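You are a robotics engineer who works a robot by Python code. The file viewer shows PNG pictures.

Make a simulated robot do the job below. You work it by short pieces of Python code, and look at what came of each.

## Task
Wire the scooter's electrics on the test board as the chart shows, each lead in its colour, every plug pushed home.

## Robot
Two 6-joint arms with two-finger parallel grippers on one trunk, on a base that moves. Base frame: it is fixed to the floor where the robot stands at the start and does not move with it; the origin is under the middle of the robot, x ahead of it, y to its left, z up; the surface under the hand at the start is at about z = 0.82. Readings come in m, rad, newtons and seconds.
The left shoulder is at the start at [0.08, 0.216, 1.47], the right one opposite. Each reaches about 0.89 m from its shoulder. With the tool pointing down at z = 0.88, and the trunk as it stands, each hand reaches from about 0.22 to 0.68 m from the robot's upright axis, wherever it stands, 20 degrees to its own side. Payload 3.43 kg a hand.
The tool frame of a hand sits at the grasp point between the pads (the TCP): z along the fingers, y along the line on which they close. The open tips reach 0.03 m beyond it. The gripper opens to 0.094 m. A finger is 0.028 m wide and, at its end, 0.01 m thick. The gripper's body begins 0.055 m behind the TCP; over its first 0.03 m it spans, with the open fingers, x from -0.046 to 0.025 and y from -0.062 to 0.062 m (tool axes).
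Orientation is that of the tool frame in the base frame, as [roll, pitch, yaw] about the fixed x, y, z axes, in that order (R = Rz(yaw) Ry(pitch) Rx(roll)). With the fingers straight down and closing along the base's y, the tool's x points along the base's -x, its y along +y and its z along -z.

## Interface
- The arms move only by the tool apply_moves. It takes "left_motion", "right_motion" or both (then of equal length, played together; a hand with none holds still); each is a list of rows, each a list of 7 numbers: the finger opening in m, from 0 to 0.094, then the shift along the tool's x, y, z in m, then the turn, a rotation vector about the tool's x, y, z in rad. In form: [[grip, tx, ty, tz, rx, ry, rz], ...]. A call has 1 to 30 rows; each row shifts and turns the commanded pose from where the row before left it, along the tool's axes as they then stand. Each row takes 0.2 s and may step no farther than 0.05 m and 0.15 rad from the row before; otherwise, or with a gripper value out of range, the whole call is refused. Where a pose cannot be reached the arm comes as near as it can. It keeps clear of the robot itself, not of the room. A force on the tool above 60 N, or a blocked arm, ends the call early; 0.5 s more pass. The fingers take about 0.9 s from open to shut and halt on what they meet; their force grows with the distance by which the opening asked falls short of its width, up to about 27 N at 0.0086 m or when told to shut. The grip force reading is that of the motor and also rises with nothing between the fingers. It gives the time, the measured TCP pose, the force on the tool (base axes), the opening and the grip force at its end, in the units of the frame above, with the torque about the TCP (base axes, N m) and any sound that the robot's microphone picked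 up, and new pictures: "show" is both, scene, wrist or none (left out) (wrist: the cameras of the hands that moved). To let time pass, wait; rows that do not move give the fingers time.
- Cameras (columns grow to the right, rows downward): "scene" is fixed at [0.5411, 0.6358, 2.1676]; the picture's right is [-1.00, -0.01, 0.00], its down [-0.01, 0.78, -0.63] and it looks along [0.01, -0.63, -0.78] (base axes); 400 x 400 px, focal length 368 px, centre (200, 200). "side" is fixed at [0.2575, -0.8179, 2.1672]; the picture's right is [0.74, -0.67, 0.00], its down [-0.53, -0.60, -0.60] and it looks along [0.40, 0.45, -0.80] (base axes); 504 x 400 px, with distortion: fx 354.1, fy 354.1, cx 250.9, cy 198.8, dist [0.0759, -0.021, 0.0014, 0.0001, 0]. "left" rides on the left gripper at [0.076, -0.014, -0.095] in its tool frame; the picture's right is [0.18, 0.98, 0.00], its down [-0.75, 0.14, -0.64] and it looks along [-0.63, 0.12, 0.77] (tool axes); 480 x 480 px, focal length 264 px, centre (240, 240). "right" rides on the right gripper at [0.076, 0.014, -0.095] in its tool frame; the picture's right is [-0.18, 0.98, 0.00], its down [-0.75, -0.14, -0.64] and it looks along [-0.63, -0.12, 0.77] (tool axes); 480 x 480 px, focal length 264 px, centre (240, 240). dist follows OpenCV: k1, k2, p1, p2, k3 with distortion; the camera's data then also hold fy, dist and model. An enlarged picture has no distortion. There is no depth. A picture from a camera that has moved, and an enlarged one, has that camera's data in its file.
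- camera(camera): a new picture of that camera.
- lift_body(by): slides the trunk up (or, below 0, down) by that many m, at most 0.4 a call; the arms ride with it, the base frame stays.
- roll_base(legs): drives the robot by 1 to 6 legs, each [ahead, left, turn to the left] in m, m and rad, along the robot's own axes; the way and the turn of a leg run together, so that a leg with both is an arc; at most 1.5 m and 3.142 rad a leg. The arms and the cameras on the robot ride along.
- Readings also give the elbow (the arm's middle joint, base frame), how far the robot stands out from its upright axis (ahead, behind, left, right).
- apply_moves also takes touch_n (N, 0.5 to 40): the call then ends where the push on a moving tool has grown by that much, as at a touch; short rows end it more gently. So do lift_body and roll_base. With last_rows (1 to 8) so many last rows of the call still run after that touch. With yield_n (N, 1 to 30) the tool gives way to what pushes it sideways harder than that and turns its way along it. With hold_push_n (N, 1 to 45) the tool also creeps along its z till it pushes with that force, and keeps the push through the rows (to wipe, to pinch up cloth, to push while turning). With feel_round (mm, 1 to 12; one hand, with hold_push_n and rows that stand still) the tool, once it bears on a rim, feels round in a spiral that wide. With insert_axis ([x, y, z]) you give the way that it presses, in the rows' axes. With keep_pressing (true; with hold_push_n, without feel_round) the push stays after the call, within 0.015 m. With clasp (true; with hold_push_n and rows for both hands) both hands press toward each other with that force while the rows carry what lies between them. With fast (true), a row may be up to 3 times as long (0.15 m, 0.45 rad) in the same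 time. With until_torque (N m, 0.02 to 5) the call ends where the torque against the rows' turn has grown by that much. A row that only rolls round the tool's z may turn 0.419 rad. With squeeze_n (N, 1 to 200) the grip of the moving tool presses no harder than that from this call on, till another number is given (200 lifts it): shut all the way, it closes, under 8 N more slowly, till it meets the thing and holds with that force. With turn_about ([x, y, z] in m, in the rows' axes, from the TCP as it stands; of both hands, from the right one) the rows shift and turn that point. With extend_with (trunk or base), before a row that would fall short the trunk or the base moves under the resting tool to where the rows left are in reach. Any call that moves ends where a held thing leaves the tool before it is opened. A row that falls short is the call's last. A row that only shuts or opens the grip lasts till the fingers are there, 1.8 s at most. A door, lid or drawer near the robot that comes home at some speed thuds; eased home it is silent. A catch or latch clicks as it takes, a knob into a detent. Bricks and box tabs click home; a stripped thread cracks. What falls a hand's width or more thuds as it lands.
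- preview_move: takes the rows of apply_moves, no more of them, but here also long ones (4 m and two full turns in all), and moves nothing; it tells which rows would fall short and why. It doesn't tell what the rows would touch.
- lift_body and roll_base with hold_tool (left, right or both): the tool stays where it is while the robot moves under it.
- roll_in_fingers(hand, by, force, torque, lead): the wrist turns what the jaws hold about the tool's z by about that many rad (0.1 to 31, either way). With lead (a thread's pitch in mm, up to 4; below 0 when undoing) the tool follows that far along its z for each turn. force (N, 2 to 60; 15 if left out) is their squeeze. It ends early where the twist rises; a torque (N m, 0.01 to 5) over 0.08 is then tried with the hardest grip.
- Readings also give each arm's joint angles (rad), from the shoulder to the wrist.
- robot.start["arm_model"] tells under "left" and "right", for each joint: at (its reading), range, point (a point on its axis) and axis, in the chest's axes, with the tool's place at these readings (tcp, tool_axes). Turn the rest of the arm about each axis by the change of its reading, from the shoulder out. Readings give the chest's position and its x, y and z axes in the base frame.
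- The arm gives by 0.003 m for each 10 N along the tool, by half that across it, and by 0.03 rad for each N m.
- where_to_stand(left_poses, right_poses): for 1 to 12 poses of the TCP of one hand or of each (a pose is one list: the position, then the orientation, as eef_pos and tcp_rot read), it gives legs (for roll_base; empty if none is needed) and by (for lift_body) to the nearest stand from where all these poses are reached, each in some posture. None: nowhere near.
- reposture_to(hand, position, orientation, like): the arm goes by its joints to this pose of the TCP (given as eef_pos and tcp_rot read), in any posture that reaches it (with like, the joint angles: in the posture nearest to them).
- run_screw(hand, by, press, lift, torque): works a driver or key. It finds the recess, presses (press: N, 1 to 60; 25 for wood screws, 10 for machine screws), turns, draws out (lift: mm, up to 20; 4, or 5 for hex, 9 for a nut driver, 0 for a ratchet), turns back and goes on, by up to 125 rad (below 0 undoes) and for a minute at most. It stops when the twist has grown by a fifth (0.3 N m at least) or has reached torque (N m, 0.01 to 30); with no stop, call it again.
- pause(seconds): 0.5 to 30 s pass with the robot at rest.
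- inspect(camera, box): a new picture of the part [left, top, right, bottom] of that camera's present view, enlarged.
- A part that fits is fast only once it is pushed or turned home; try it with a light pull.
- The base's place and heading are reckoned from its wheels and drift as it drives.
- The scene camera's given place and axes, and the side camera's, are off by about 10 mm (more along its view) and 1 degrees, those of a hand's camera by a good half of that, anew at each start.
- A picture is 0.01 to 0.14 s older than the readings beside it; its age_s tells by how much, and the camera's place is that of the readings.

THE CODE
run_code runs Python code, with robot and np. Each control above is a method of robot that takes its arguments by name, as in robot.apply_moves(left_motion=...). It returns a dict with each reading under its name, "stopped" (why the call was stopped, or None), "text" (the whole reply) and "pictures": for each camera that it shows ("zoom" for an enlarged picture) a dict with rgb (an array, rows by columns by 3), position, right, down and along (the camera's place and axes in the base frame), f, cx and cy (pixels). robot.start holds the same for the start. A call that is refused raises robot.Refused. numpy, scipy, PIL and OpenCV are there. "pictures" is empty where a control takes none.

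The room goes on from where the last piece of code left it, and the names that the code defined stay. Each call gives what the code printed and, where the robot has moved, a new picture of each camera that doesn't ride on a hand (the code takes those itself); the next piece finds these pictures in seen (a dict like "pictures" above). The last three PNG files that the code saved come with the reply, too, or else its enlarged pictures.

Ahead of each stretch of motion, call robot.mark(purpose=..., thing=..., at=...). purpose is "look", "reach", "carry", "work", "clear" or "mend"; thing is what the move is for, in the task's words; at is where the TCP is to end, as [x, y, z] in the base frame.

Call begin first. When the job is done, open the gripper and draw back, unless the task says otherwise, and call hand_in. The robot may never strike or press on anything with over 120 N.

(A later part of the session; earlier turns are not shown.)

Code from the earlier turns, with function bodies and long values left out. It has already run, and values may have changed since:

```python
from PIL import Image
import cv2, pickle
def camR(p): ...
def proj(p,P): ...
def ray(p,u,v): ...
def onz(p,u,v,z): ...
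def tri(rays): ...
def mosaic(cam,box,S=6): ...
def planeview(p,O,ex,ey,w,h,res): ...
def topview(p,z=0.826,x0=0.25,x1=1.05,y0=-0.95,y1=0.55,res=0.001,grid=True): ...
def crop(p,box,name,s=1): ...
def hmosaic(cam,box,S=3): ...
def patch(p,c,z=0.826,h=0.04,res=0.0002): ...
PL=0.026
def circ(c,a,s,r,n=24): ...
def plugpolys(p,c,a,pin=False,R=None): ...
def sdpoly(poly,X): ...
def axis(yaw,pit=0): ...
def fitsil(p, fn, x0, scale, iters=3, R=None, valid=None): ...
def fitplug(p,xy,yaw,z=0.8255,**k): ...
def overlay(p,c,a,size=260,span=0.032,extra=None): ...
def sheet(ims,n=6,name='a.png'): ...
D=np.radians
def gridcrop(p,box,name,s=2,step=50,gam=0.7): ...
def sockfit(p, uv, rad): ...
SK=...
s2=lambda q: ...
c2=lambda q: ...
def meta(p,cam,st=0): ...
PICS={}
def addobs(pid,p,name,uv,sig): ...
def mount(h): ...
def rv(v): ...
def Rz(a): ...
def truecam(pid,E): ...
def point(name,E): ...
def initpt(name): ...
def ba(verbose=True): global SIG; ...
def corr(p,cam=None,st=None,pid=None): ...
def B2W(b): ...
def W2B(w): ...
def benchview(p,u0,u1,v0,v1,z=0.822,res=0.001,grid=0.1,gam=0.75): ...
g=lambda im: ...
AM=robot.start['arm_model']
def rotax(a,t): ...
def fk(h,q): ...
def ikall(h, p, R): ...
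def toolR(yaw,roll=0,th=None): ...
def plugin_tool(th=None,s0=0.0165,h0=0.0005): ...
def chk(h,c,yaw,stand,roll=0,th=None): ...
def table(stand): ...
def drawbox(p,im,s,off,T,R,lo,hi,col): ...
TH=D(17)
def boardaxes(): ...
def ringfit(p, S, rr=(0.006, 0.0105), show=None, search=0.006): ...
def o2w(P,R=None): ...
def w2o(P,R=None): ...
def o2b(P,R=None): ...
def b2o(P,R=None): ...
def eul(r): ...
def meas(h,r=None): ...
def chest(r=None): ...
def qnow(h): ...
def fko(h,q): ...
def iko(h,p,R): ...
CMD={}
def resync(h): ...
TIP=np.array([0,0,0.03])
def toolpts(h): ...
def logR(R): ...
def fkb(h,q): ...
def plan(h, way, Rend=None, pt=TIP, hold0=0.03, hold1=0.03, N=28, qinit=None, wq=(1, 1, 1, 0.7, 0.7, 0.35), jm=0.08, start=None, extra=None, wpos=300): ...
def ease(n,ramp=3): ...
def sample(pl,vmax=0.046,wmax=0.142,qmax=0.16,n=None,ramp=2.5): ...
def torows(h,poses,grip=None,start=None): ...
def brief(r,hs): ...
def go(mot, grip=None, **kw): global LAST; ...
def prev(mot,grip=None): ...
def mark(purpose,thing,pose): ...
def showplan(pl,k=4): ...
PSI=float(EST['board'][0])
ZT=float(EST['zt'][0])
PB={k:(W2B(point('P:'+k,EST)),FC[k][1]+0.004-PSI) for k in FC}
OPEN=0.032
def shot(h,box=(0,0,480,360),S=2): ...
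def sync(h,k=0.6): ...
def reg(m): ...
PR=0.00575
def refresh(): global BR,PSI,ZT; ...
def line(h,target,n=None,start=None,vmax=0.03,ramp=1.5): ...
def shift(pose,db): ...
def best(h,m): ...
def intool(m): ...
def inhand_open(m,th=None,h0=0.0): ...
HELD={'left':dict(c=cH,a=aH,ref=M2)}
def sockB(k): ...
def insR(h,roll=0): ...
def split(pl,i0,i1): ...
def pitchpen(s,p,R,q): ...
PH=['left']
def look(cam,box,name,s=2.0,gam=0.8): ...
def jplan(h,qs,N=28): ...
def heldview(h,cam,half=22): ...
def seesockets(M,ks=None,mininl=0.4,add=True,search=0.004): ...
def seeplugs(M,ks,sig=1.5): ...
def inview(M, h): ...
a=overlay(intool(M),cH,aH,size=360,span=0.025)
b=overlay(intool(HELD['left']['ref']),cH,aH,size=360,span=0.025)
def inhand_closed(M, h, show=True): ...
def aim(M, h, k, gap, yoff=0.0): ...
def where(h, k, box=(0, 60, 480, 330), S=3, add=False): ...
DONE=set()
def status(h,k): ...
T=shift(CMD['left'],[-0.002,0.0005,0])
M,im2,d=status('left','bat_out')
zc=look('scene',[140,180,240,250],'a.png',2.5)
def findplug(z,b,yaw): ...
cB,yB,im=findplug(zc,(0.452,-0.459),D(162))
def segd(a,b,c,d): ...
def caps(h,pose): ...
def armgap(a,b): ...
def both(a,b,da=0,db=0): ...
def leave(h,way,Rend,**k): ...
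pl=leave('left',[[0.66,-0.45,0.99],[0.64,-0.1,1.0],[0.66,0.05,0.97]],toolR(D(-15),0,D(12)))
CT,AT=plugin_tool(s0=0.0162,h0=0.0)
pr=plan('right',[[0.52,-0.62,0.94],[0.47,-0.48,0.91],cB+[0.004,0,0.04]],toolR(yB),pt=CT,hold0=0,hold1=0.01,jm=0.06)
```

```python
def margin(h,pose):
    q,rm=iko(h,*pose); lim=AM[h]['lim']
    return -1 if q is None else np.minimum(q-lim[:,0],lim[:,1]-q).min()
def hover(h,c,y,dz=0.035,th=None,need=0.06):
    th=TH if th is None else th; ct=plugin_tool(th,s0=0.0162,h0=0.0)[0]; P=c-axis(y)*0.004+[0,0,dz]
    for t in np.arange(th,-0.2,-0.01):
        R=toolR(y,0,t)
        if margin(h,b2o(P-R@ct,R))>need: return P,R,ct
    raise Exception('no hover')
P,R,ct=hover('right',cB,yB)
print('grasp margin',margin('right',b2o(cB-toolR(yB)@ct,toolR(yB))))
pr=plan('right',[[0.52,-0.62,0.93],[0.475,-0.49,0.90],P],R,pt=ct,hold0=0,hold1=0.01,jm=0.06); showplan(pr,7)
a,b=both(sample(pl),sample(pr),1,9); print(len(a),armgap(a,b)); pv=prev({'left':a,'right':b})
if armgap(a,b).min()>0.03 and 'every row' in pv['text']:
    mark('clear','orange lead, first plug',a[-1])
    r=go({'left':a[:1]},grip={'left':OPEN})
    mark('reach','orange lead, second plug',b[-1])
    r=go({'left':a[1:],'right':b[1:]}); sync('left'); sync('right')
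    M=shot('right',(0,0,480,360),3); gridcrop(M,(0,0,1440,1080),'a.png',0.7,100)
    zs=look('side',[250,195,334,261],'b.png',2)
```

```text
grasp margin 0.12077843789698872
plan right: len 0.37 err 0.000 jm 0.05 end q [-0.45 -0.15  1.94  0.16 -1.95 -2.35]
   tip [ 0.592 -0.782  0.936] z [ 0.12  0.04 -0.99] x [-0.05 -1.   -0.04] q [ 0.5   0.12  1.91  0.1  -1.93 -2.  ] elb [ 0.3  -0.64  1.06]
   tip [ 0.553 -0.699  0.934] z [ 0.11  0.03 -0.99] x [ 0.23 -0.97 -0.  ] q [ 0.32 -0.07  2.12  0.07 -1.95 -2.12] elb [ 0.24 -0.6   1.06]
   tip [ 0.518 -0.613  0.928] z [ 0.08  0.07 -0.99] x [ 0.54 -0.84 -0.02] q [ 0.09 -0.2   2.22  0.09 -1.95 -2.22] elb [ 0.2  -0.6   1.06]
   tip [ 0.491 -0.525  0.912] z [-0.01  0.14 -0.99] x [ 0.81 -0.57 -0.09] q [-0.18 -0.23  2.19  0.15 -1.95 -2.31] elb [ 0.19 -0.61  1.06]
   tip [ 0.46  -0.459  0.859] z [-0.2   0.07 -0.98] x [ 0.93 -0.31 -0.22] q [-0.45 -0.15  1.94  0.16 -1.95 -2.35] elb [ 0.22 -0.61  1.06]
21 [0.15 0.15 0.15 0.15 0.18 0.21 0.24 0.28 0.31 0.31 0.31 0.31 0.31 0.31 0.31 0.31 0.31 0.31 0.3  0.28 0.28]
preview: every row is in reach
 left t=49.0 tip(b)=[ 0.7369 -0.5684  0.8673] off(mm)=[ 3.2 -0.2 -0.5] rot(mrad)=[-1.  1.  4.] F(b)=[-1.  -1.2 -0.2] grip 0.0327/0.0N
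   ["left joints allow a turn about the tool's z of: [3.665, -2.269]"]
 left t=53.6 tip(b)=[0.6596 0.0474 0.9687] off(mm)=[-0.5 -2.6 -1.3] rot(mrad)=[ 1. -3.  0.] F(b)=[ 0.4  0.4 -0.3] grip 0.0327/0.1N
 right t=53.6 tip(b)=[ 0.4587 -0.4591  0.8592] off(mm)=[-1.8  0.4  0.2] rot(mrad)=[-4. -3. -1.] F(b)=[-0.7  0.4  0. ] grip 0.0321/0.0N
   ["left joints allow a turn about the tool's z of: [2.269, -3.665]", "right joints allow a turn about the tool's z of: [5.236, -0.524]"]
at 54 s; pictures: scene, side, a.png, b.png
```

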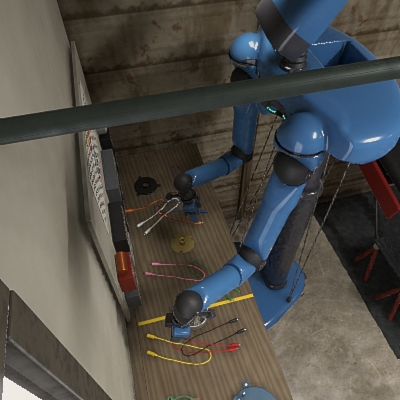

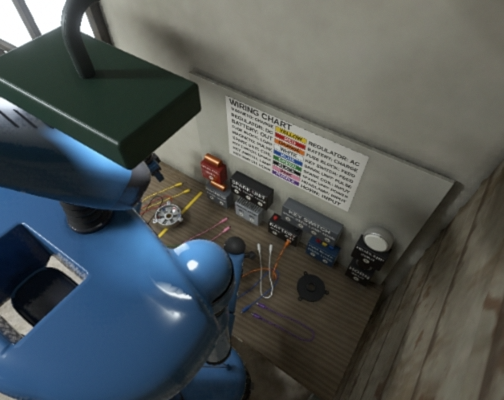

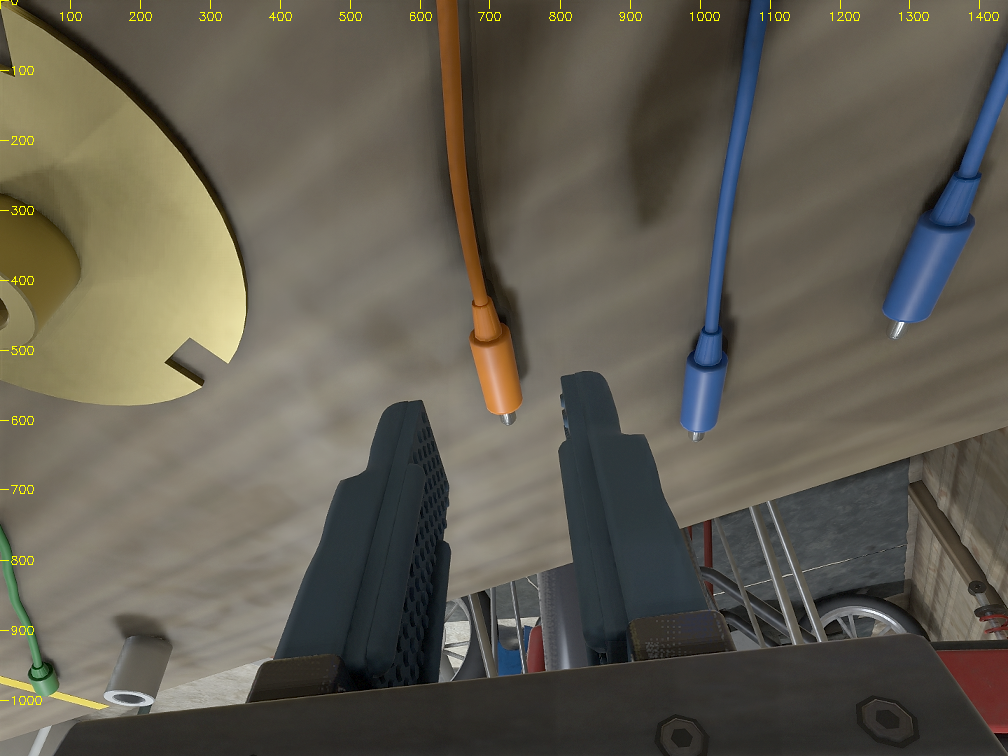

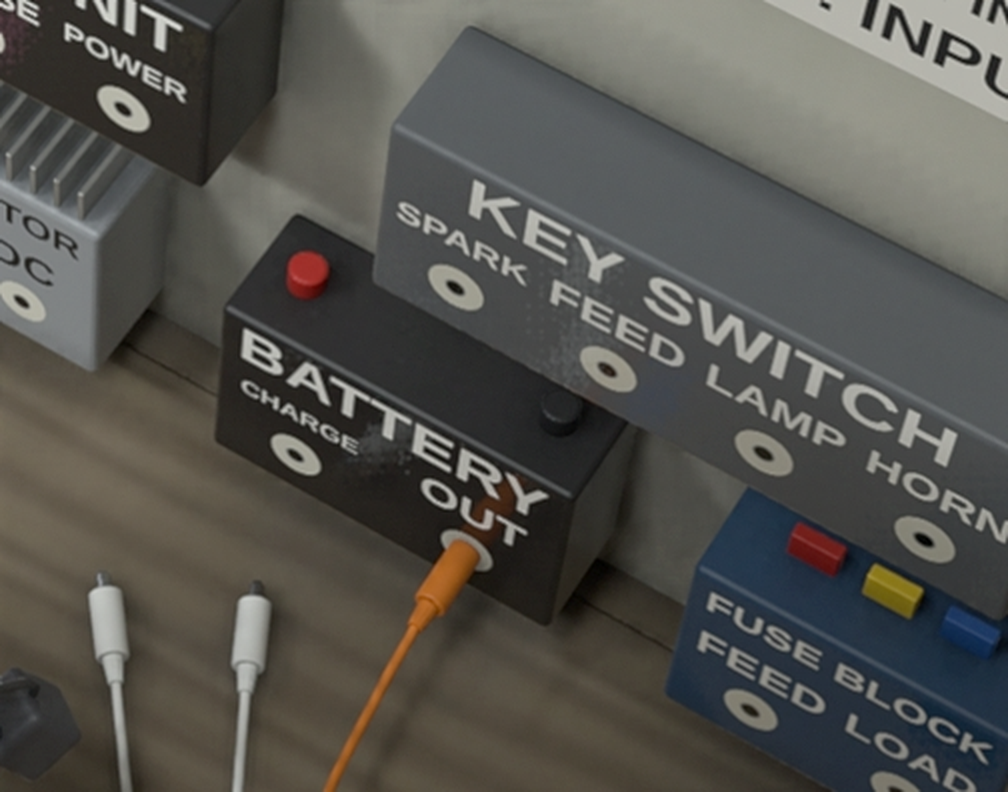

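```python
ims=seeplugs(M,['blue1','blue2']); ba(False); refresh()
def grasp(h,M,cb,yb,thing,th=None,s0=0.0162,dv=0.0,dyaw=0.0,fit=True):
    th=TH if th is None else th
    p=corr(M,pid=M['pid']) if M['pid'] in PICS else corr(M)
    if fit: c,y,im=findplug(p,cb,yb)
    else: c,y,im=np.array(cb),yb,np.zeros((360,360,3),np.uint8)
    print('plug',c.round(4),np.degrees(y).round(1),'moved',((c-cb)*1000).round(1),np.degrees(y-yb).round(1))
    assert np.linalg.norm((c-cb)[:2])<0.012 and abs(y-yb)<0.25
    ct,at=plugin_tool(th,s0=s0,h0=0.0); Rg=toolR(y+dyaw,0,th); G=b2o(c+axis(y+np.pi/2)*dv-Rg@ct,Rg); print('margin',round(margin(h,G),3))
    A=shift(G,[0,0,0.003]); n=int(np.ceil(np.linalg.norm(A[0]-CMD[h][0])/0.005)); p0,R0=CMD[h]; w=logR(A[1]@R0.T); ps=[]
    for x in np.arange(1,n+1)/n:
        xh=min(1,x*1.4); d=A[0]-p0; ps.append((p0+d*[xh,xh,x],rv(w*x)@R0))
    ps+=[shift(G,[0,0,0.003-0.001*i]) for i in range(1,8)]
    mark('reach',thing,G); r=go({h:ps},touch_n=2.5)
    M1=shot(h,(160,100,320,260),3); pt,Rt=o2b(*best(h,M1)); cz=(pt+Rt@[0.014,0,0.03])[2]-ZT; print('corner above bench (mm)',round(cz*1000,2))
    assert r['stopped'] and abs(cz)<0.002,'no touch at the bench'
    x,im1,cH,aH=inhand_open(M1,th,h0=0.0002); print('seat',(x*[1000,1000,57.3]).round(2))
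    return dict(c=cH,a=aH,M1=M1,ims=[im,cv2.resize(im1,(360,360))],x=x)
def close(h,g):
    r=go({h:[CMD[h]]},grip={h:0.0}); sync(h,0.5)
    HELD[h]=dict(c=g['c'],a=g['a']); M2=shot(h,(160,100,320,260),3); x,im=inhand_closed(M2,h); print('after closing',(x*1000).round(2))
    HELD[h]['ref']=M2; HELD[h]['x0']=x; sheet(g['ims']+[cv2.resize(im,(360,360))],3,'a.png')
g=grasp('right',M,cB,yB,'orange lead, second plug')
if abs(g['x'][0])<0.002: close('right',g)
else: sheet(g['ims'],2,'a.png')
```

```text
blue1 [0.67 1.05 0.  ] -1.6
   blue2 [0.89 1.16 0.  ] -0.5
plug [ 0.4532 -0.4574  0.8254] 161.1 moved [-0.7 -0.1 -0. ] -0.6
margin 0.124
 right t=56.4 tip(b)=[ 0.4559 -0.4581  0.8245] off(mm)=[0.2 0.2 4.8] rot(mrad)=[-0.  0.  2.] F(b)=[-0.3 -0.5  0.7] grip 0.0321/0.0N
   ["right joints allow a turn about the tool's z of: [5.236, -0.524]", "stopped in row 12 (right hand): the force on the tool changed by as much as was asked; the commanded pose now lies on the row's line, as far along as the tool got"]
corner above bench (mm) 0.46
seat [ 0.44 -0.22 -0.07]
 right t=57.1 tip(b)=[ 0.4564 -0.4579  0.8245] off(mm)=[0.4 0.3 0. ] rot(mrad)=[-0. -1.  1.] F(b)=[1.3 1.3 0.8] grip 0.0105/26.9N
   ["right joints allow a turn about the tool's z of: [5.236, -0.524]"]
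after closing [-0.01  0.  ]
at 57 s; pictures: scene, side, a.png
```

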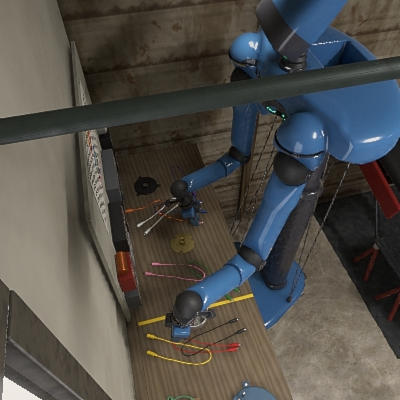

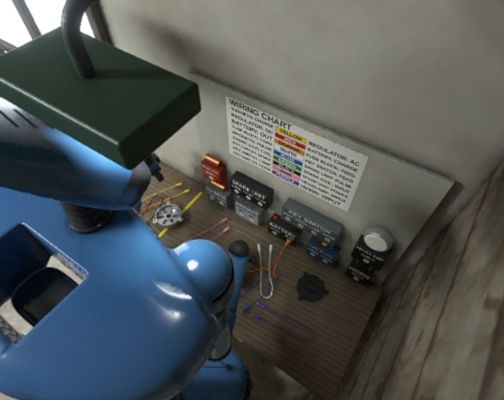

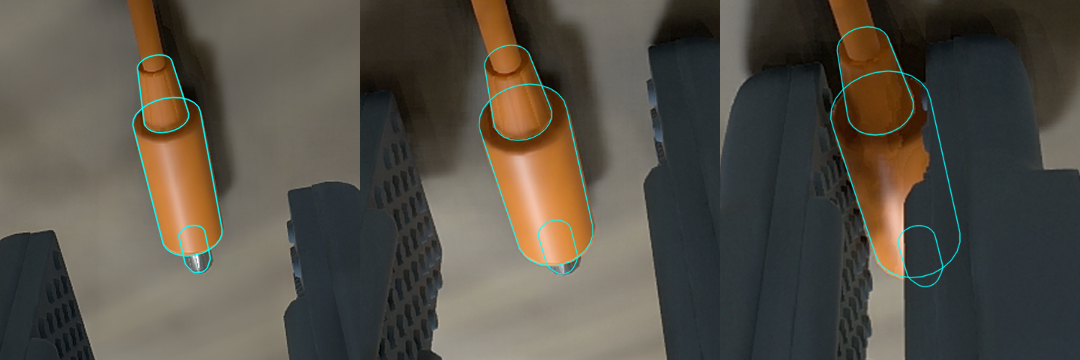

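```python
def prepos(k,gap=0.016): return sockB(k)-[PL/2+gap,0,0]
def carry(h,way,k,roll=0,N=32,show=8,**kw):
    PH[0]=h; P=prepos(k); pl=plan(h,list(way)+[P+[-0.025,0,0.012],P],insR(h,roll),pt=HELD[h]['c'],N=N,extra=pitchpen,hold1=0.025,**kw)
    if show: showplan(pl,show)
    return pl
def here(h): p,R=o2b(*CMD[h]); return p+R@HELD[h]['c']
c=here('right'); pl=carry('right',[c+[0.004,0,0.03],[0.50,-0.52,0.95],[0.57,-0.63,0.98],[0.65,-0.68,0.93]],'fuse_feed',hold0=0.015,show=4)
ps=sample(pl); print(len(ps)); pv=prev({'right':ps})
def arrive(h,k,box=(0,40,480,330)):
    sync(h,0.5); M=shot(h,box,3); out,ims=seesockets(M,[s for s in SK if s!=k]); reg(M); ba(False); refresh()
    x,im=inhand_closed(M,h); H=HELD[h]; pt,Rt=inview(M,h); c=H['c']+H['a']*x[0]+[0,x[1],0]
    print('slip',(x*1000).round(2),'shoulder-socket',((pt+Rt@c-sockB(k))*1000+[13,0,0]).round(2),'axis',(Rt@H['a']).round(3),'sig',(SIG['n:'+M['pid']][:3]*1000).round(2))
    H['y']=float(np.clip(x[1],-0.0005,0.0005)); H['dx']=x[0]; H['M']=M
    big=gridcrop(M,(0,0,M['rgb'].shape[1],M['rgb'].shape[0]),None,480/M['rgb'].shape[0],5000); Image.fromarray(np.hstack([big[:480],im[:big.shape[0]]])).save('a.png'); return M
if 'every row' in pv['text']:
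    mark('carry','orange lead, second plug',ps[-1]); r=go({'right':ps}); M=arrive('right','fuse_feed')
```

```text
plan right: len 0.50 err 0.000 jm 0.08 end q [ 0.17  0.2   1.55  0.06 -1.46 -0.19]
   tip [ 0.456 -0.458  0.825] z [-0.28  0.09 -0.96] x [ 0.91 -0.31 -0.29] q [-0.42 -0.12  1.79  0.2  -1.89 -2.38] elb [ 0.23 -0.6   1.06]
   tip [ 0.468 -0.466  0.885] z [-0.14  0.19 -0.97] x [ 0.83 -0.51 -0.22] q [-0.34 -0.19  2.06  0.24 -1.92 -2.18] elb [ 0.2  -0.61  1.06]
   tip [ 0.488 -0.501  0.932] z [ 0.04  0.21 -0.98] x [ 0.58 -0.8  -0.15] q [-0.22 -0.24  2.26  0.21 -1.93 -1.9 ] elb [ 0.18 -0.61  1.06]
   tip [ 0.515 -0.549  0.96 ] z [ 0.17  0.14 -0.98] x [ 0.15 -0.98 -0.12] q [-0.09 -0.23  2.34  0.14 -1.93 -1.58] elb [ 0.19 -0.6   1.06]
   tip [ 0.544 -0.601  0.975] z [ 0.24  0.05 -0.97] x [-0.32 -0.94 -0.12] q [ 0.03 -0.18  2.34  0.06 -1.93 -1.25] elb [ 0.2  -0.6   1.06]
   tip [ 0.583 -0.647  0.975] z [ 0.28 -0.03 -0.96] x [-0.68 -0.71 -0.18] q [ 0.12 -0.09  2.25  0.01 -1.88 -0.92] elb [ 0.24 -0.6   1.06]
   tip [ 0.627 -0.676  0.945] z [ 0.28 -0.05 -0.96] x [-0.89 -0.4  -0.24] q [ 0.17 -0.01  2.05  0.   -1.76 -0.6 ] elb [ 0.27 -0.61  1.06]
   tip [ 0.671 -0.681  0.902] z [ 0.28 -0.02 -0.96] x [-0.95 -0.13 -0.27] q [ 0.18  0.08  1.81  0.03 -1.61 -0.32] elb [ 0.3  -0.61  1.06]
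   tip [ 0.721 -0.681  0.866] z [ 0.29  0.   -0.96] x [-0.96 -0.   -0.29] q [ 0.17  0.2   1.55  0.06 -1.46 -0.19] elb [ 0.34 -0.62  1.07]
23
preview: every row is in reach
 right t=62.2 tip(b)=[ 0.7192 -0.6806  0.8649] off(mm)=[-1.2  0.3 -1.4] rot(mrad)=[-2.  5.  0.] F(b)=[-0.4  0.2 -0.6] grip 0.0105/27.3N
   ["right joints allow a turn about the tool's z of: [3.142, -2.793]"]
   bat_out [-0.    1.29 -1.58] r 10.19 seen 0.75
   fuse_load [-0.    0.29 -1.07] r 10.15 seen 1.00
slip [-0.9 -0.2] shoulder-socket [-17.79  -1.35  -1.27] axis [ 1.    -0.    -0.005] sig [0.43 0.41 0.41]
at 62 s; pictures: scene, side, a.png
```

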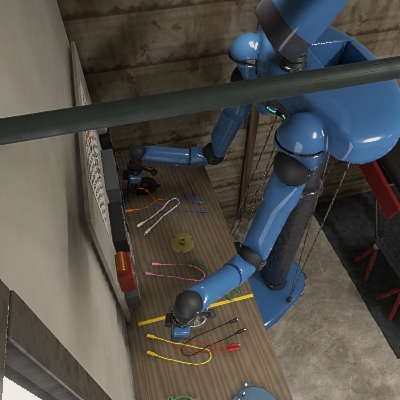

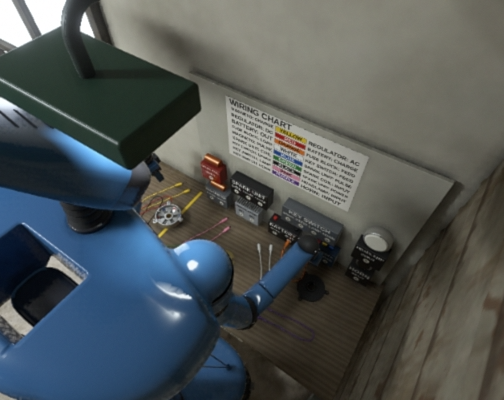

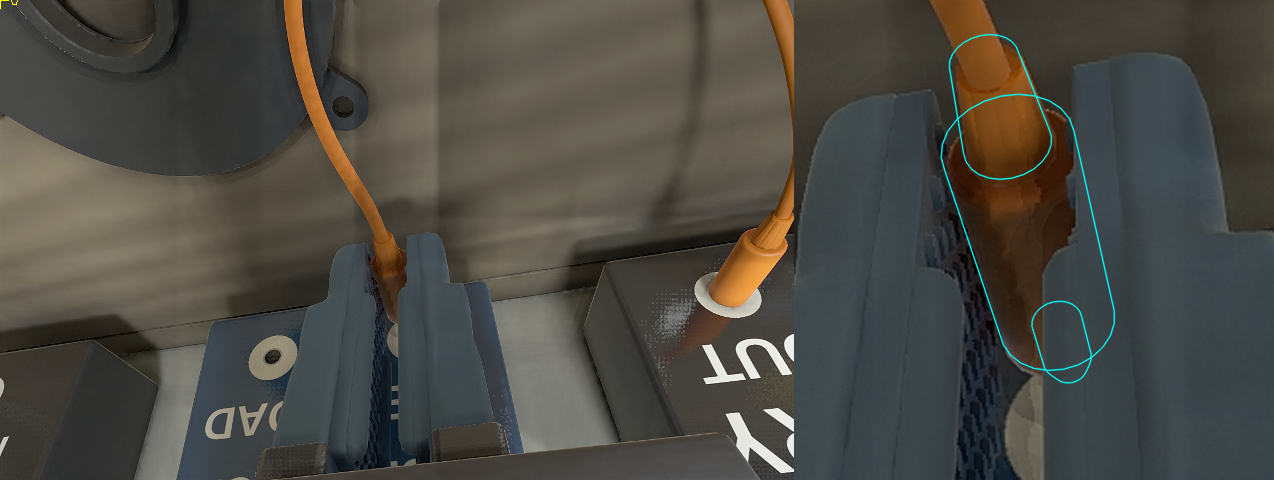

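```python
def push(h,k,thing,over=0.0052):
    H=HELD[h]; T=aim(H['M'],h,k,0.0125,H['y']); n=9; step=(0.0125-0.0009+over)/n
    ps=[T]+[shift(T,[step*i,0,0]) for i in range(1,n+1)]
    mark('work',thing,shift(T,[0.0116,0,0])); r=go({h:ps},touch_n=15.0); F=W2B(r[h+'_contact_force'])
    M,im,d=status(h,k); Image.fromarray(im).save('b.png')
    snap='snap' in r['text']
    return snap,F,d,r
def pull(h,k,thing,F):
    T=shift(CMD[h],[(F[0]-3.5)/2300,np.clip(F[1]/4000,-0.001,0.001),np.clip(F[2]/5000,-0.001,0.001)]); mark('work',thing+': light pull',T)
    r=go({h:line(h,T,n=3)+[T,T]}); M,im,d=status(h,k); F=W2B(r[h+'_contact_force']); return F,d
def insert(h,k,thing):
    snap,F,d,r=push(h,k,thing)
    if snap:
        F,d=pull(h,k,thing,F); ok=F[0]>1.8
        if ok: DONE.add(k)
        print('HOLDS' if ok else 'NOT PROVEN')
        return ok
    print('NO SNAP'); return False
insert('right','fuse_feed','orange lead, second plug into FUSE BLOCK: FEED')
```

```text
right t=64.6 tip(b)=[ 0.7369 -0.6798  0.8667] off(mm)=[-4.  -0.7 -0. ] rot(mrad)=[ 8. 10. -3.] F(b)=[-12.2  -1.1   2.3] grip 0.0105/26.6N
   ["right joints allow a turn about the tool's z of: [3.142, -2.793]", 'heard: snap']
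   fuse_load [0.   0.27 0.91] r 10.04 seen 1.00
slip [-0.73  0.17] shoulder-socket (mm) [-0.61 -0.11 -0.13]
 right t=65.7 tip(b)=[ 0.7368 -0.6799  0.8666] off(mm)=[ 2.4 -0.6 -0.8] rot(mrad)=[ 6. -3. -0.] F(b)=[ 1.8 -0.5 -0.8] grip 0.0105/27.3N
   ["right joints allow a turn about the tool's z of: [3.142, -2.793]"]
   fuse_load [-0.    0.58  0.49] r 10.07 seen 1.00
slip [-0.66  0.23] shoulder-socket (mm) [-0.82  0.07 -0.22]
HOLDS
at 66 s; pictures: scene, side, b.png
```

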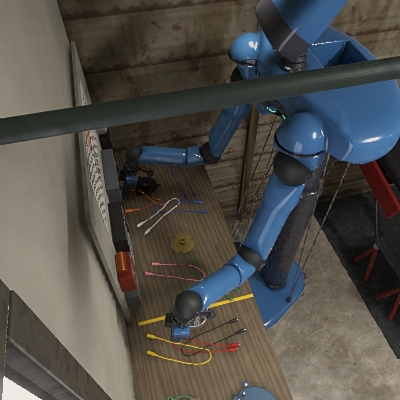

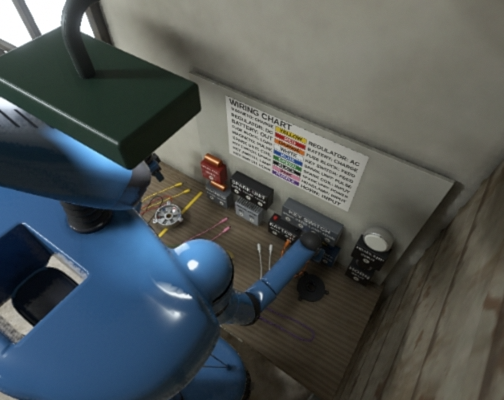

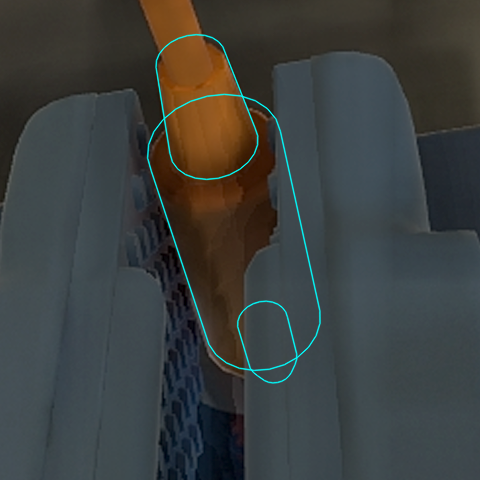

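```python
zc=look('scene',[120,160,220,250],'a.png',2.5)
Image.fromarray(benchview(zc,0.36,0.78,-0.86,-0.40,res=0.0005,grid=0.05)).save('b.png')
zs=look('side',[235,215,345,305],'c.png',2)
```

```text
at 66 s; pictures: a.png, b.png, c.png
```

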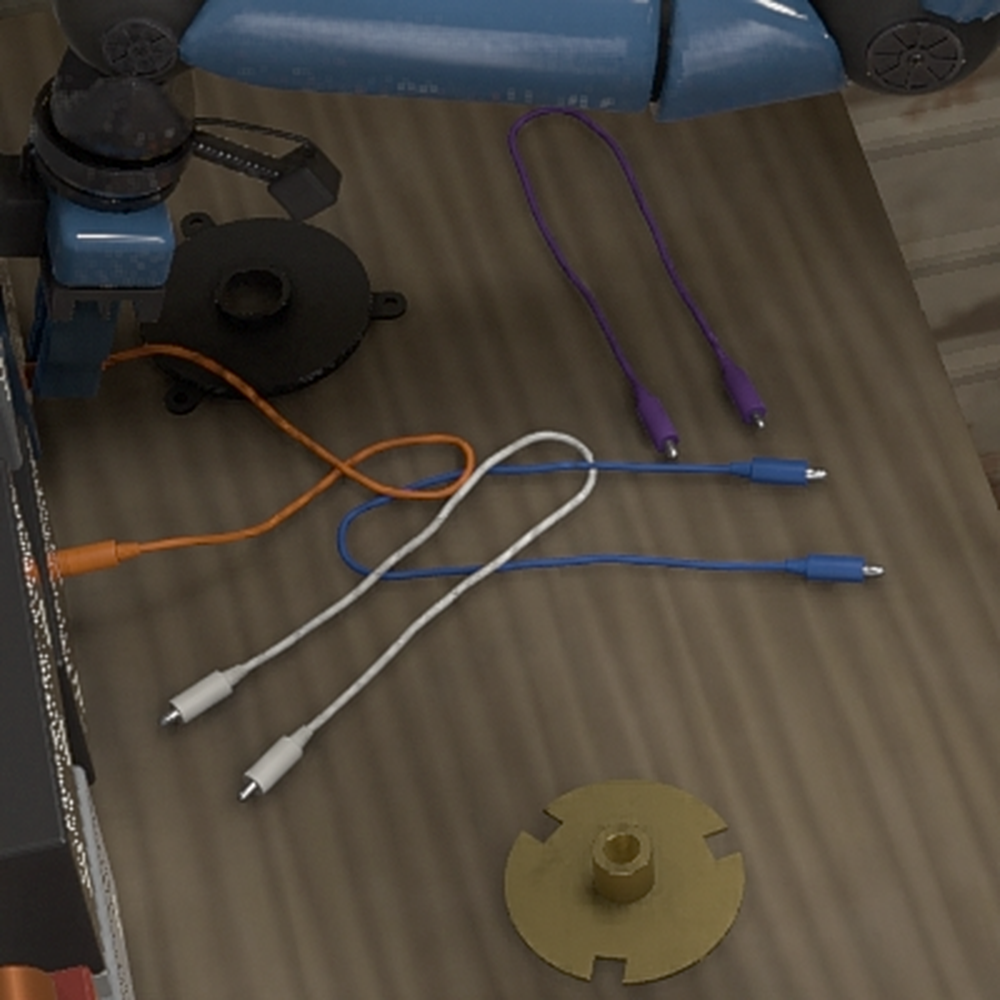

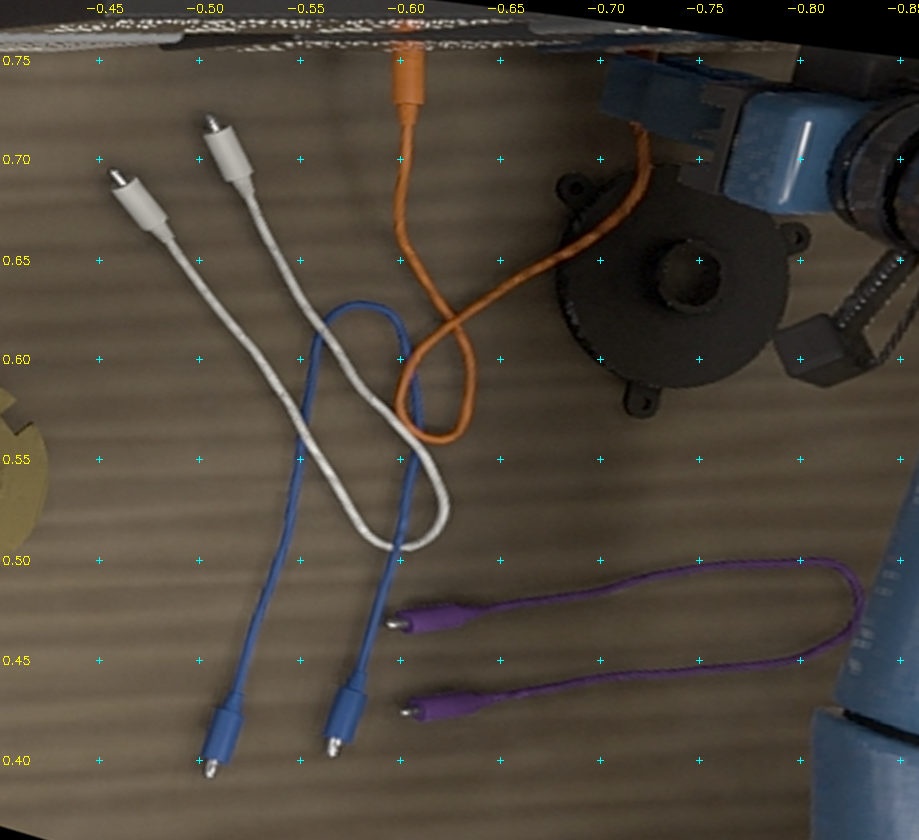

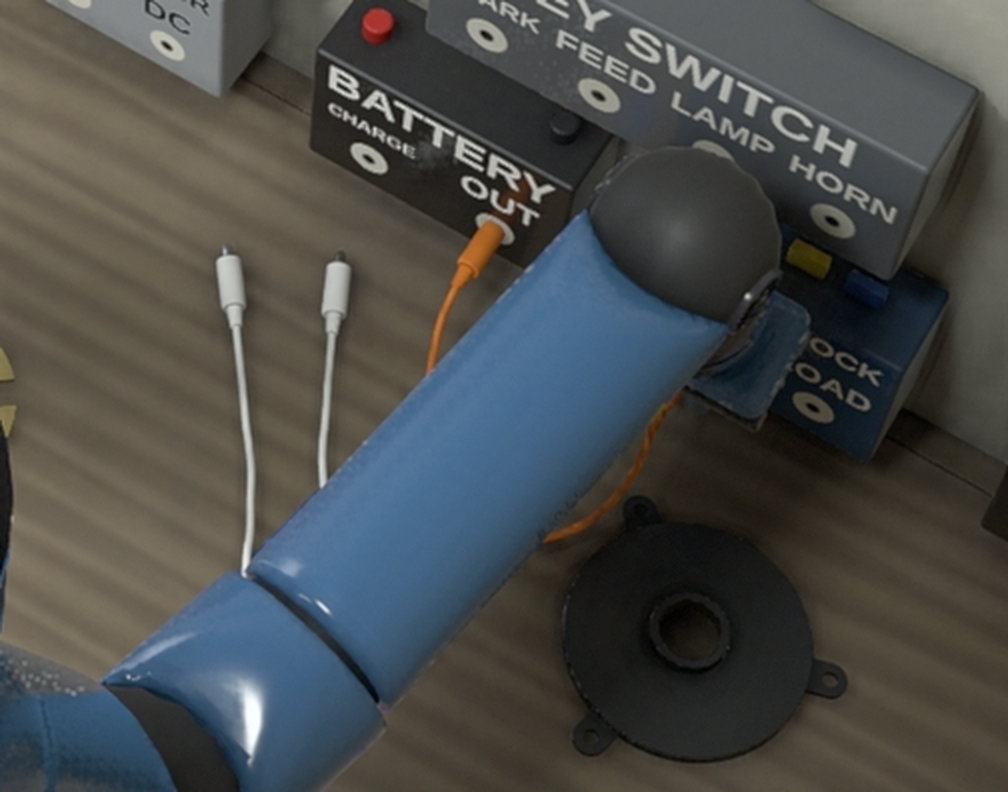

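```python
def release(h,thing):
    mark('clear',thing,CMD[h]); r=go({h:[CMD[h]]},grip={h:OPEN})
def tohover(h,cb,yb,way,th=None,leaving=True,dz=0.035,show=7,need=0.06):
    P,R,ct=hover(h,cb,yb,dz,th,need)
    p,R0=o2b(*CMD[h]); t=p+R0@ct
    pre=[t-R0[:,2]*0.03,t-R0[:,2]*0.048+[-0.015,0,0]] if leaving else []
    pl=plan(h,pre+list(way)+[P],R,pt=ct,hold0=0.035 if leaving else 0,hold1=0.015,jm=0.06)
    if show: showplan(pl,show)
    return sample(pl)
OPEN=0.030
cA,yA,im=findplug(zc,PB['white2'][0],PB['white2'][1]); print(cA,np.degrees(yA))
ps=tohover('right',cA,yA,[[0.685,-0.60,0.935],[0.69,-0.53,0.91]]); print(len(ps)); pv=prev({'right':ps})
if 'every row' in pv['text']:
    release('right','orange lead, second plug')
    mark('reach','white lead, first plug',ps[-1]); r=go({'right':ps}); sync('right')
    M=shot('right',(0,0,480,360),3); gridcrop(M,(0,0,1440,1080),'a.png',0.7,100)
    out,ims=seesockets(M); reg(M); ba(False); refresh()
```

```text
[ 0.7024 -0.5124  0.8253] 26.270388162140804
plan right: len 0.28 err 0.000 jm 0.23 end q [-0.16  0.13  1.61  0.09 -1.46 -0.32]
   tip [ 0.734 -0.68   0.867] z [ 0.29 -0.   -0.96] x [-0.96 -0.   -0.29] q [ 0.16  0.23  1.51  0.05 -1.44 -0.18] elb [ 0.35 -0.62  1.08]
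   tip [ 0.698 -0.673  0.92 ] z [ 0.24 -0.   -0.97] x [-0.97 -0.02 -0.24] q [ 0.16  0.19  1.75  0.04 -1.69 -0.19] elb [ 0.34 -0.62  1.07]
   tip [ 0.682 -0.609  0.933] z [ 0.21  0.07 -0.98] x [-0.96 -0.2  -0.22] q [ 0.04  0.16  1.83  0.08 -1.78 -0.24] elb [ 0.33 -0.61  1.07]
   tip [ 0.686 -0.543  0.918] z [ 0.22  0.13 -0.97] x [-0.9  -0.36 -0.26] q [-0.09  0.14  1.79  0.12 -1.7  -0.3 ] elb [ 0.32 -0.59  1.07]
   tip [ 0.696 -0.515  0.859] z [ 0.26  0.13 -0.96] x [-0.86 -0.42 -0.29] q [-0.16  0.13  1.61  0.09 -1.46 -0.32] elb [ 0.32 -0.59  1.07]
8
preview: every row is in reach
 right t=66.5 tip(b)=[ 0.735  -0.6804  0.8674] off(mm)=[ 0.6 -1.   0. ] rot(mrad)=[ 6. -3. -0.] F(b)=[ 0.4  0.9 -0.1] grip 0.0302/0.0N
   ["right joints allow a turn about the tool's z of: [3.142, -2.793]"]
 right t=68.6 tip(b)=[ 0.6978 -0.5164  0.858 ] off(mm)=[ 1.5 -1.1 -0.7] rot(mrad)=[ 3.  2. -3.] F(b)=[0.4 1.1 0.5] grip 0.0302/0.1N
   ["right joints allow a turn about the tool's z of: [3.316, -2.618]"]
   reg_ac [ 0.   -0.06  0.72] r 10.10 seen 1.00
   reg_dc [-0.   -0.46  0.72] r 10.13 seen 1.00
   bat_charge [-0.   -0.77  0.71] r 10.15 seen 0.99
   bat_out [ 0.   -0.57  0.83] r 10.09 seen 0.60
at 69 s; pictures: scene, side, a.png
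```

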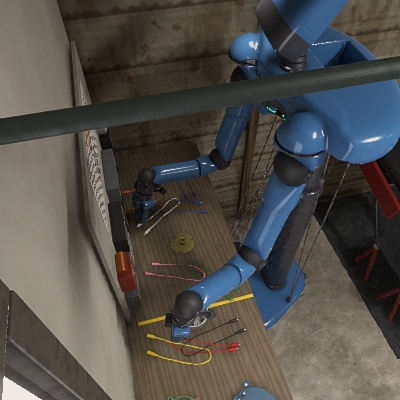

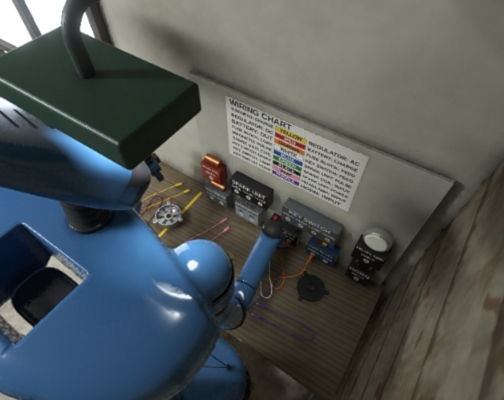

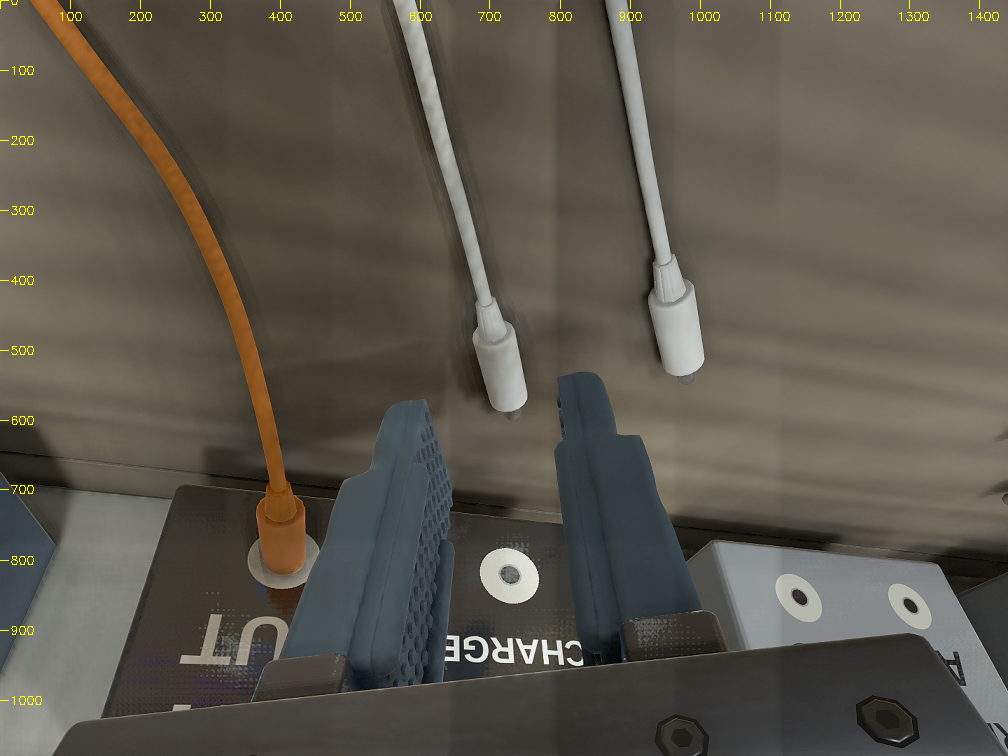

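```python
g=grasp('right',M,cA,yA,'white lead, first plug')
if abs(g['x'][0])<0.002: close('right',g)
c=here('right')
PL1=carry('right',[c+[-0.004,-0.002,0.04],[0.65,-0.58,1.0],[0.58,-0.65,1.18],[0.56,-0.66,1.31],[0.58,-0.59,1.36],[0.635,-0.50,1.355],[0.655,-0.48,1.30],[0.655,-0.52,1.22],[0.66,-0.66,1.06],[0.675,-0.73,0.94]],'fuse_load',N=48,show=2,wpos=100,hold0=0.02)
```

```text
plug [ 0.703  -0.513   0.8253] 26.5 moved [ 0.6 -0.6 -0. ] 0.2
margin 0.66
 right t=71.5 tip(b)=[ 0.7006 -0.5134  0.8237] off(mm)=[0.3 0.9 4.1] rot(mrad)=[1. 5. 0.] F(b)=[-0.3 -0.   1.1] grip 0.0302/0.0N
   ["right joints allow a turn about the tool's z of: [3.316, -2.618]", "stopped in row 12 (right hand): the force on the tool changed by as much as was asked; the commanded pose now lies on the row's line, as far along as the tool got"]
corner above bench (mm) -0.54
seat [ 0.96  0.68 -0.52]
 right t=72.2 tip(b)=[ 0.7008 -0.5135  0.8237] off(mm)=[ 0.2 -0.1  0. ] rot(mrad)=[-1. -0. -0.] F(b)=[0.3 0.1 0.4] grip 0.0103/27.2N
   ["right joints allow a turn about the tool's z of: [3.316, -2.618]"]
after closing [1.56 0.27]
plan right: len 1.34 err 0.002 jm 0.08 end q [ 0.29  0.24  1.5   0.09 -1.45 -0.32]
   tip [ 0.701 -0.513  0.824] z [ 0.26  0.13 -0.96] x [-0.86 -0.43 -0.29] q [-0.16  0.15  1.47  0.1  -1.35 -0.34] elb [ 0.32 -0.59  1.07]
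   tip [ 0.694 -0.519  0.879] z [ 0.3  -0.03 -0.95] x [-0.83 -0.51 -0.24] q [-0.25  0.13  1.67 -0.1  -1.52 -0.31] elb [ 0.31 -0.58  1.07]
   tip [ 0.678 -0.54   0.928] z [ 0.34 -0.21 -0.92] x [-0.84 -0.51 -0.19] q [-0.31  0.1   1.84 -0.31 -1.66 -0.29] elb [ 0.3  -0.58  1.06]
   tip [ 0.658 -0.568  0.972] z [ 0.36 -0.38 -0.85] x [-0.87 -0.46 -0.16] q [-0.37  0.07  1.97 -0.52 -1.77 -0.27] elb [ 0.29 -0.58  1.06]
   tip [ 0.638 -0.591  1.019] z [ 0.39 -0.53 -0.75] x [-0.9  -0.4  -0.19] q [-0.42  0.04  2.09 -0.72 -1.84 -0.25] elb [ 0.28 -0.58  1.06]
   tip [ 0.618 -0.613  1.066] z [ 0.4  -0.65 -0.65] x [-0.92 -0.32 -0.25] q [-0.47  0.02  2.19 -0.93 -1.9  -0.24] elb [ 0.27 -0.58  1.06]
   tip [ 0.597 -0.634  1.113] z [ 0.39 -0.75 -0.53] x [-0.91 -0.24 -0.34] q [-0.5   0.01  2.27 -1.13 -1.92 -0.22] elb [ 0.27 -0.58  1.06]
   tip [ 0.58  -0.648  1.163] z [ 0.39 -0.82 -0.42] x [-0.87 -0.17 -0.46] q [-0.54  0.03  2.34 -1.31 -1.92 -0.21] elb [ 0.27 -0.58  1.06]
   tip [ 0.569 -0.656  1.217] z [ 0.39 -0.87 -0.3 ] x [-0.79 -0.14 -0.6 ] q [-0.57  0.07  2.41 -1.48 -1.89 -0.19] elb [ 0.29 -0.57  1.06]
   tip [ 0.56  -0.66   1.272] z [ 0.38 -0.91 -0.18] x [-0.68 -0.14 -0.72] q [-0.59  0.12  2.46 -1.61 -1.81 -0.18] elb [ 0.3  -0.56  1.06]
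   tip [ 0.559 -0.65   1.324] z [ 0.42 -0.91 -0.07] x [-0.55 -0.19 -0.81] q [-0.64  0.19  2.49 -1.71 -1.71 -0.17] elb [ 0.32 -0.54  1.07]
   tip [ 0.573 -0.608  1.353] z [ 0.53 -0.85 -0.01] x [-0.46 -0.28 -0.84] q [-0.75  0.25  2.48 -1.72 -1.64 -0.16] elb [ 0.33 -0.52  1.08]
   tip [ 0.596 -0.558  1.357] z [ 0.66 -0.75 -0.01] x [-0.41 -0.35 -0.84] q [-0.83  0.29  2.44 -1.65 -1.62 -0.16] elb [ 0.33 -0.5   1.08]
   tip [ 0.627 -0.511  1.352] z [ 0.77 -0.64 -0.04] x [-0.38 -0.42 -0.82] q [-0.86  0.33  2.38 -1.52 -1.59 -0.17] elb [ 0.33 -0.49  1.09]
   tip [ 0.65  -0.484  1.317] z [ 0.82 -0.56 -0.13] x [-0.44 -0.46 -0.78] q [-0.86  0.32  2.32 -1.39 -1.62 -0.17] elb [ 0.33 -0.49  1.09]
   tip [ 0.654 -0.492  1.264] z [ 0.78 -0.56 -0.27] x [-0.56 -0.44 -0.7 ] q [-0.81  0.27  2.29 -1.29 -1.71 -0.18] elb [ 0.33 -0.51  1.08]
   tip [ 0.653 -0.522  1.217] z [ 0.7  -0.6  -0.39] x [-0.68 -0.39 -0.62] q [-0.73  0.23  2.27 -1.21 -1.8  -0.18] elb [ 0.32 -0.52  1.08]
   tip [ 0.652 -0.556  1.173] z [ 0.59 -0.64 -0.5 ] x [-0.79 -0.32 -0.52] q [-0.62  0.19  2.24 -1.12 -1.87 -0.19] elb [ 0.32 -0.54  1.07]
   tip [ 0.653 -0.594  1.133] z [ 0.48 -0.65 -0.59] x [-0.87 -0.25 -0.43] q [-0.5   0.17  2.2  -1.01 -1.91 -0.19] elb [ 0.32 -0.55  1.07]
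   tip [ 0.655 -0.633  1.093] z [ 0.37 -0.64 -0.68] x [-0.93 -0.18 -0.33] q [-0.36  0.16  2.14 -0.88 -1.93 -0.2 ] elb [ 0.32 -0.57  1.07]
   tip [ 0.657 -0.667  1.05 ] z [ 0.27 -0.59 -0.76] x [-0.96 -0.12 -0.24] q [-0.21  0.15  2.06 -0.73 -1.92 -0.21] elb [ 0.32 -0.58  1.07]
   tip [ 0.661 -0.7    1.005] z [ 0.19 -0.5  -0.84] x [-0.98 -0.08 -0.17] q [-0.07  0.16  1.96 -0.56 -1.88 -0.23] elb [ 0.33 -0.6   1.07]
   tip [ 0.668 -0.725  0.956] z [ 0.15 -0.37 -0.91] x [-0.99 -0.06 -0.14] q [ 0.07  0.17  1.84 -0.38 -1.79 -0.25] elb [ 0.33 -0.61  1.07]
   tip [ 0.682 -0.736  0.902] z [ 0.17 -0.2  -0.97] x [-0.99 -0.05 -0.16] q [ 0.19  0.19  1.68 -0.16 -1.66 -0.28] elb [ 0.33 -0.62  1.07]
   tip [ 0.72  -0.737  0.866] z [ 0.29  0.   -0.96] x [-0.96 -0.   -0.29] q [ 0.29  0.24  1.5   0.09 -1.45 -0.32] elb [ 0.35 -0.64  1.08]
at 72 s; pictures: scene, side, a.png
```

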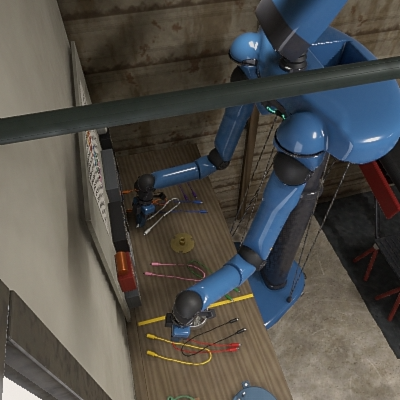

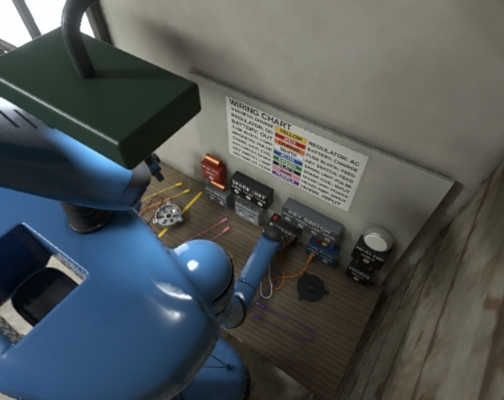

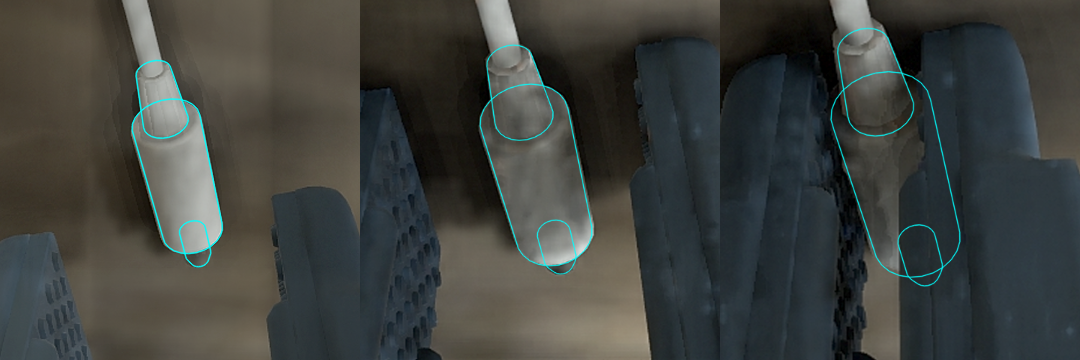

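```python
ps=sample(split(PL1,0,21),vmax=0.04); print(len(ps)); pv=prev({'right':ps})
if 'every row' in pv['text']:
    mark('carry','white lead, first plug',ps[-1]); r=go({'right':ps}); sync('right',0.4)
    zc=look('scene',[120,130,250,260],'a.png',2.5); zs=look('side',[200,180,370,340],'b.png',2)
```

```text
16
preview: every row is in reach
 right t=75.9 tip(b)=[ 0.5602 -0.6319  1.3391] off(mm)=[-5.  -0.1 -2.5] rot(mrad)=[  1. -11.   1.] F(b)=[-1.2  0.  -0.8] grip 0.0103/27.0N
   ["right joints allow a turn about the tool's z of: [3.142, -2.793]"]
at 78 s; pictures: scene, side, a.png, b.png
```

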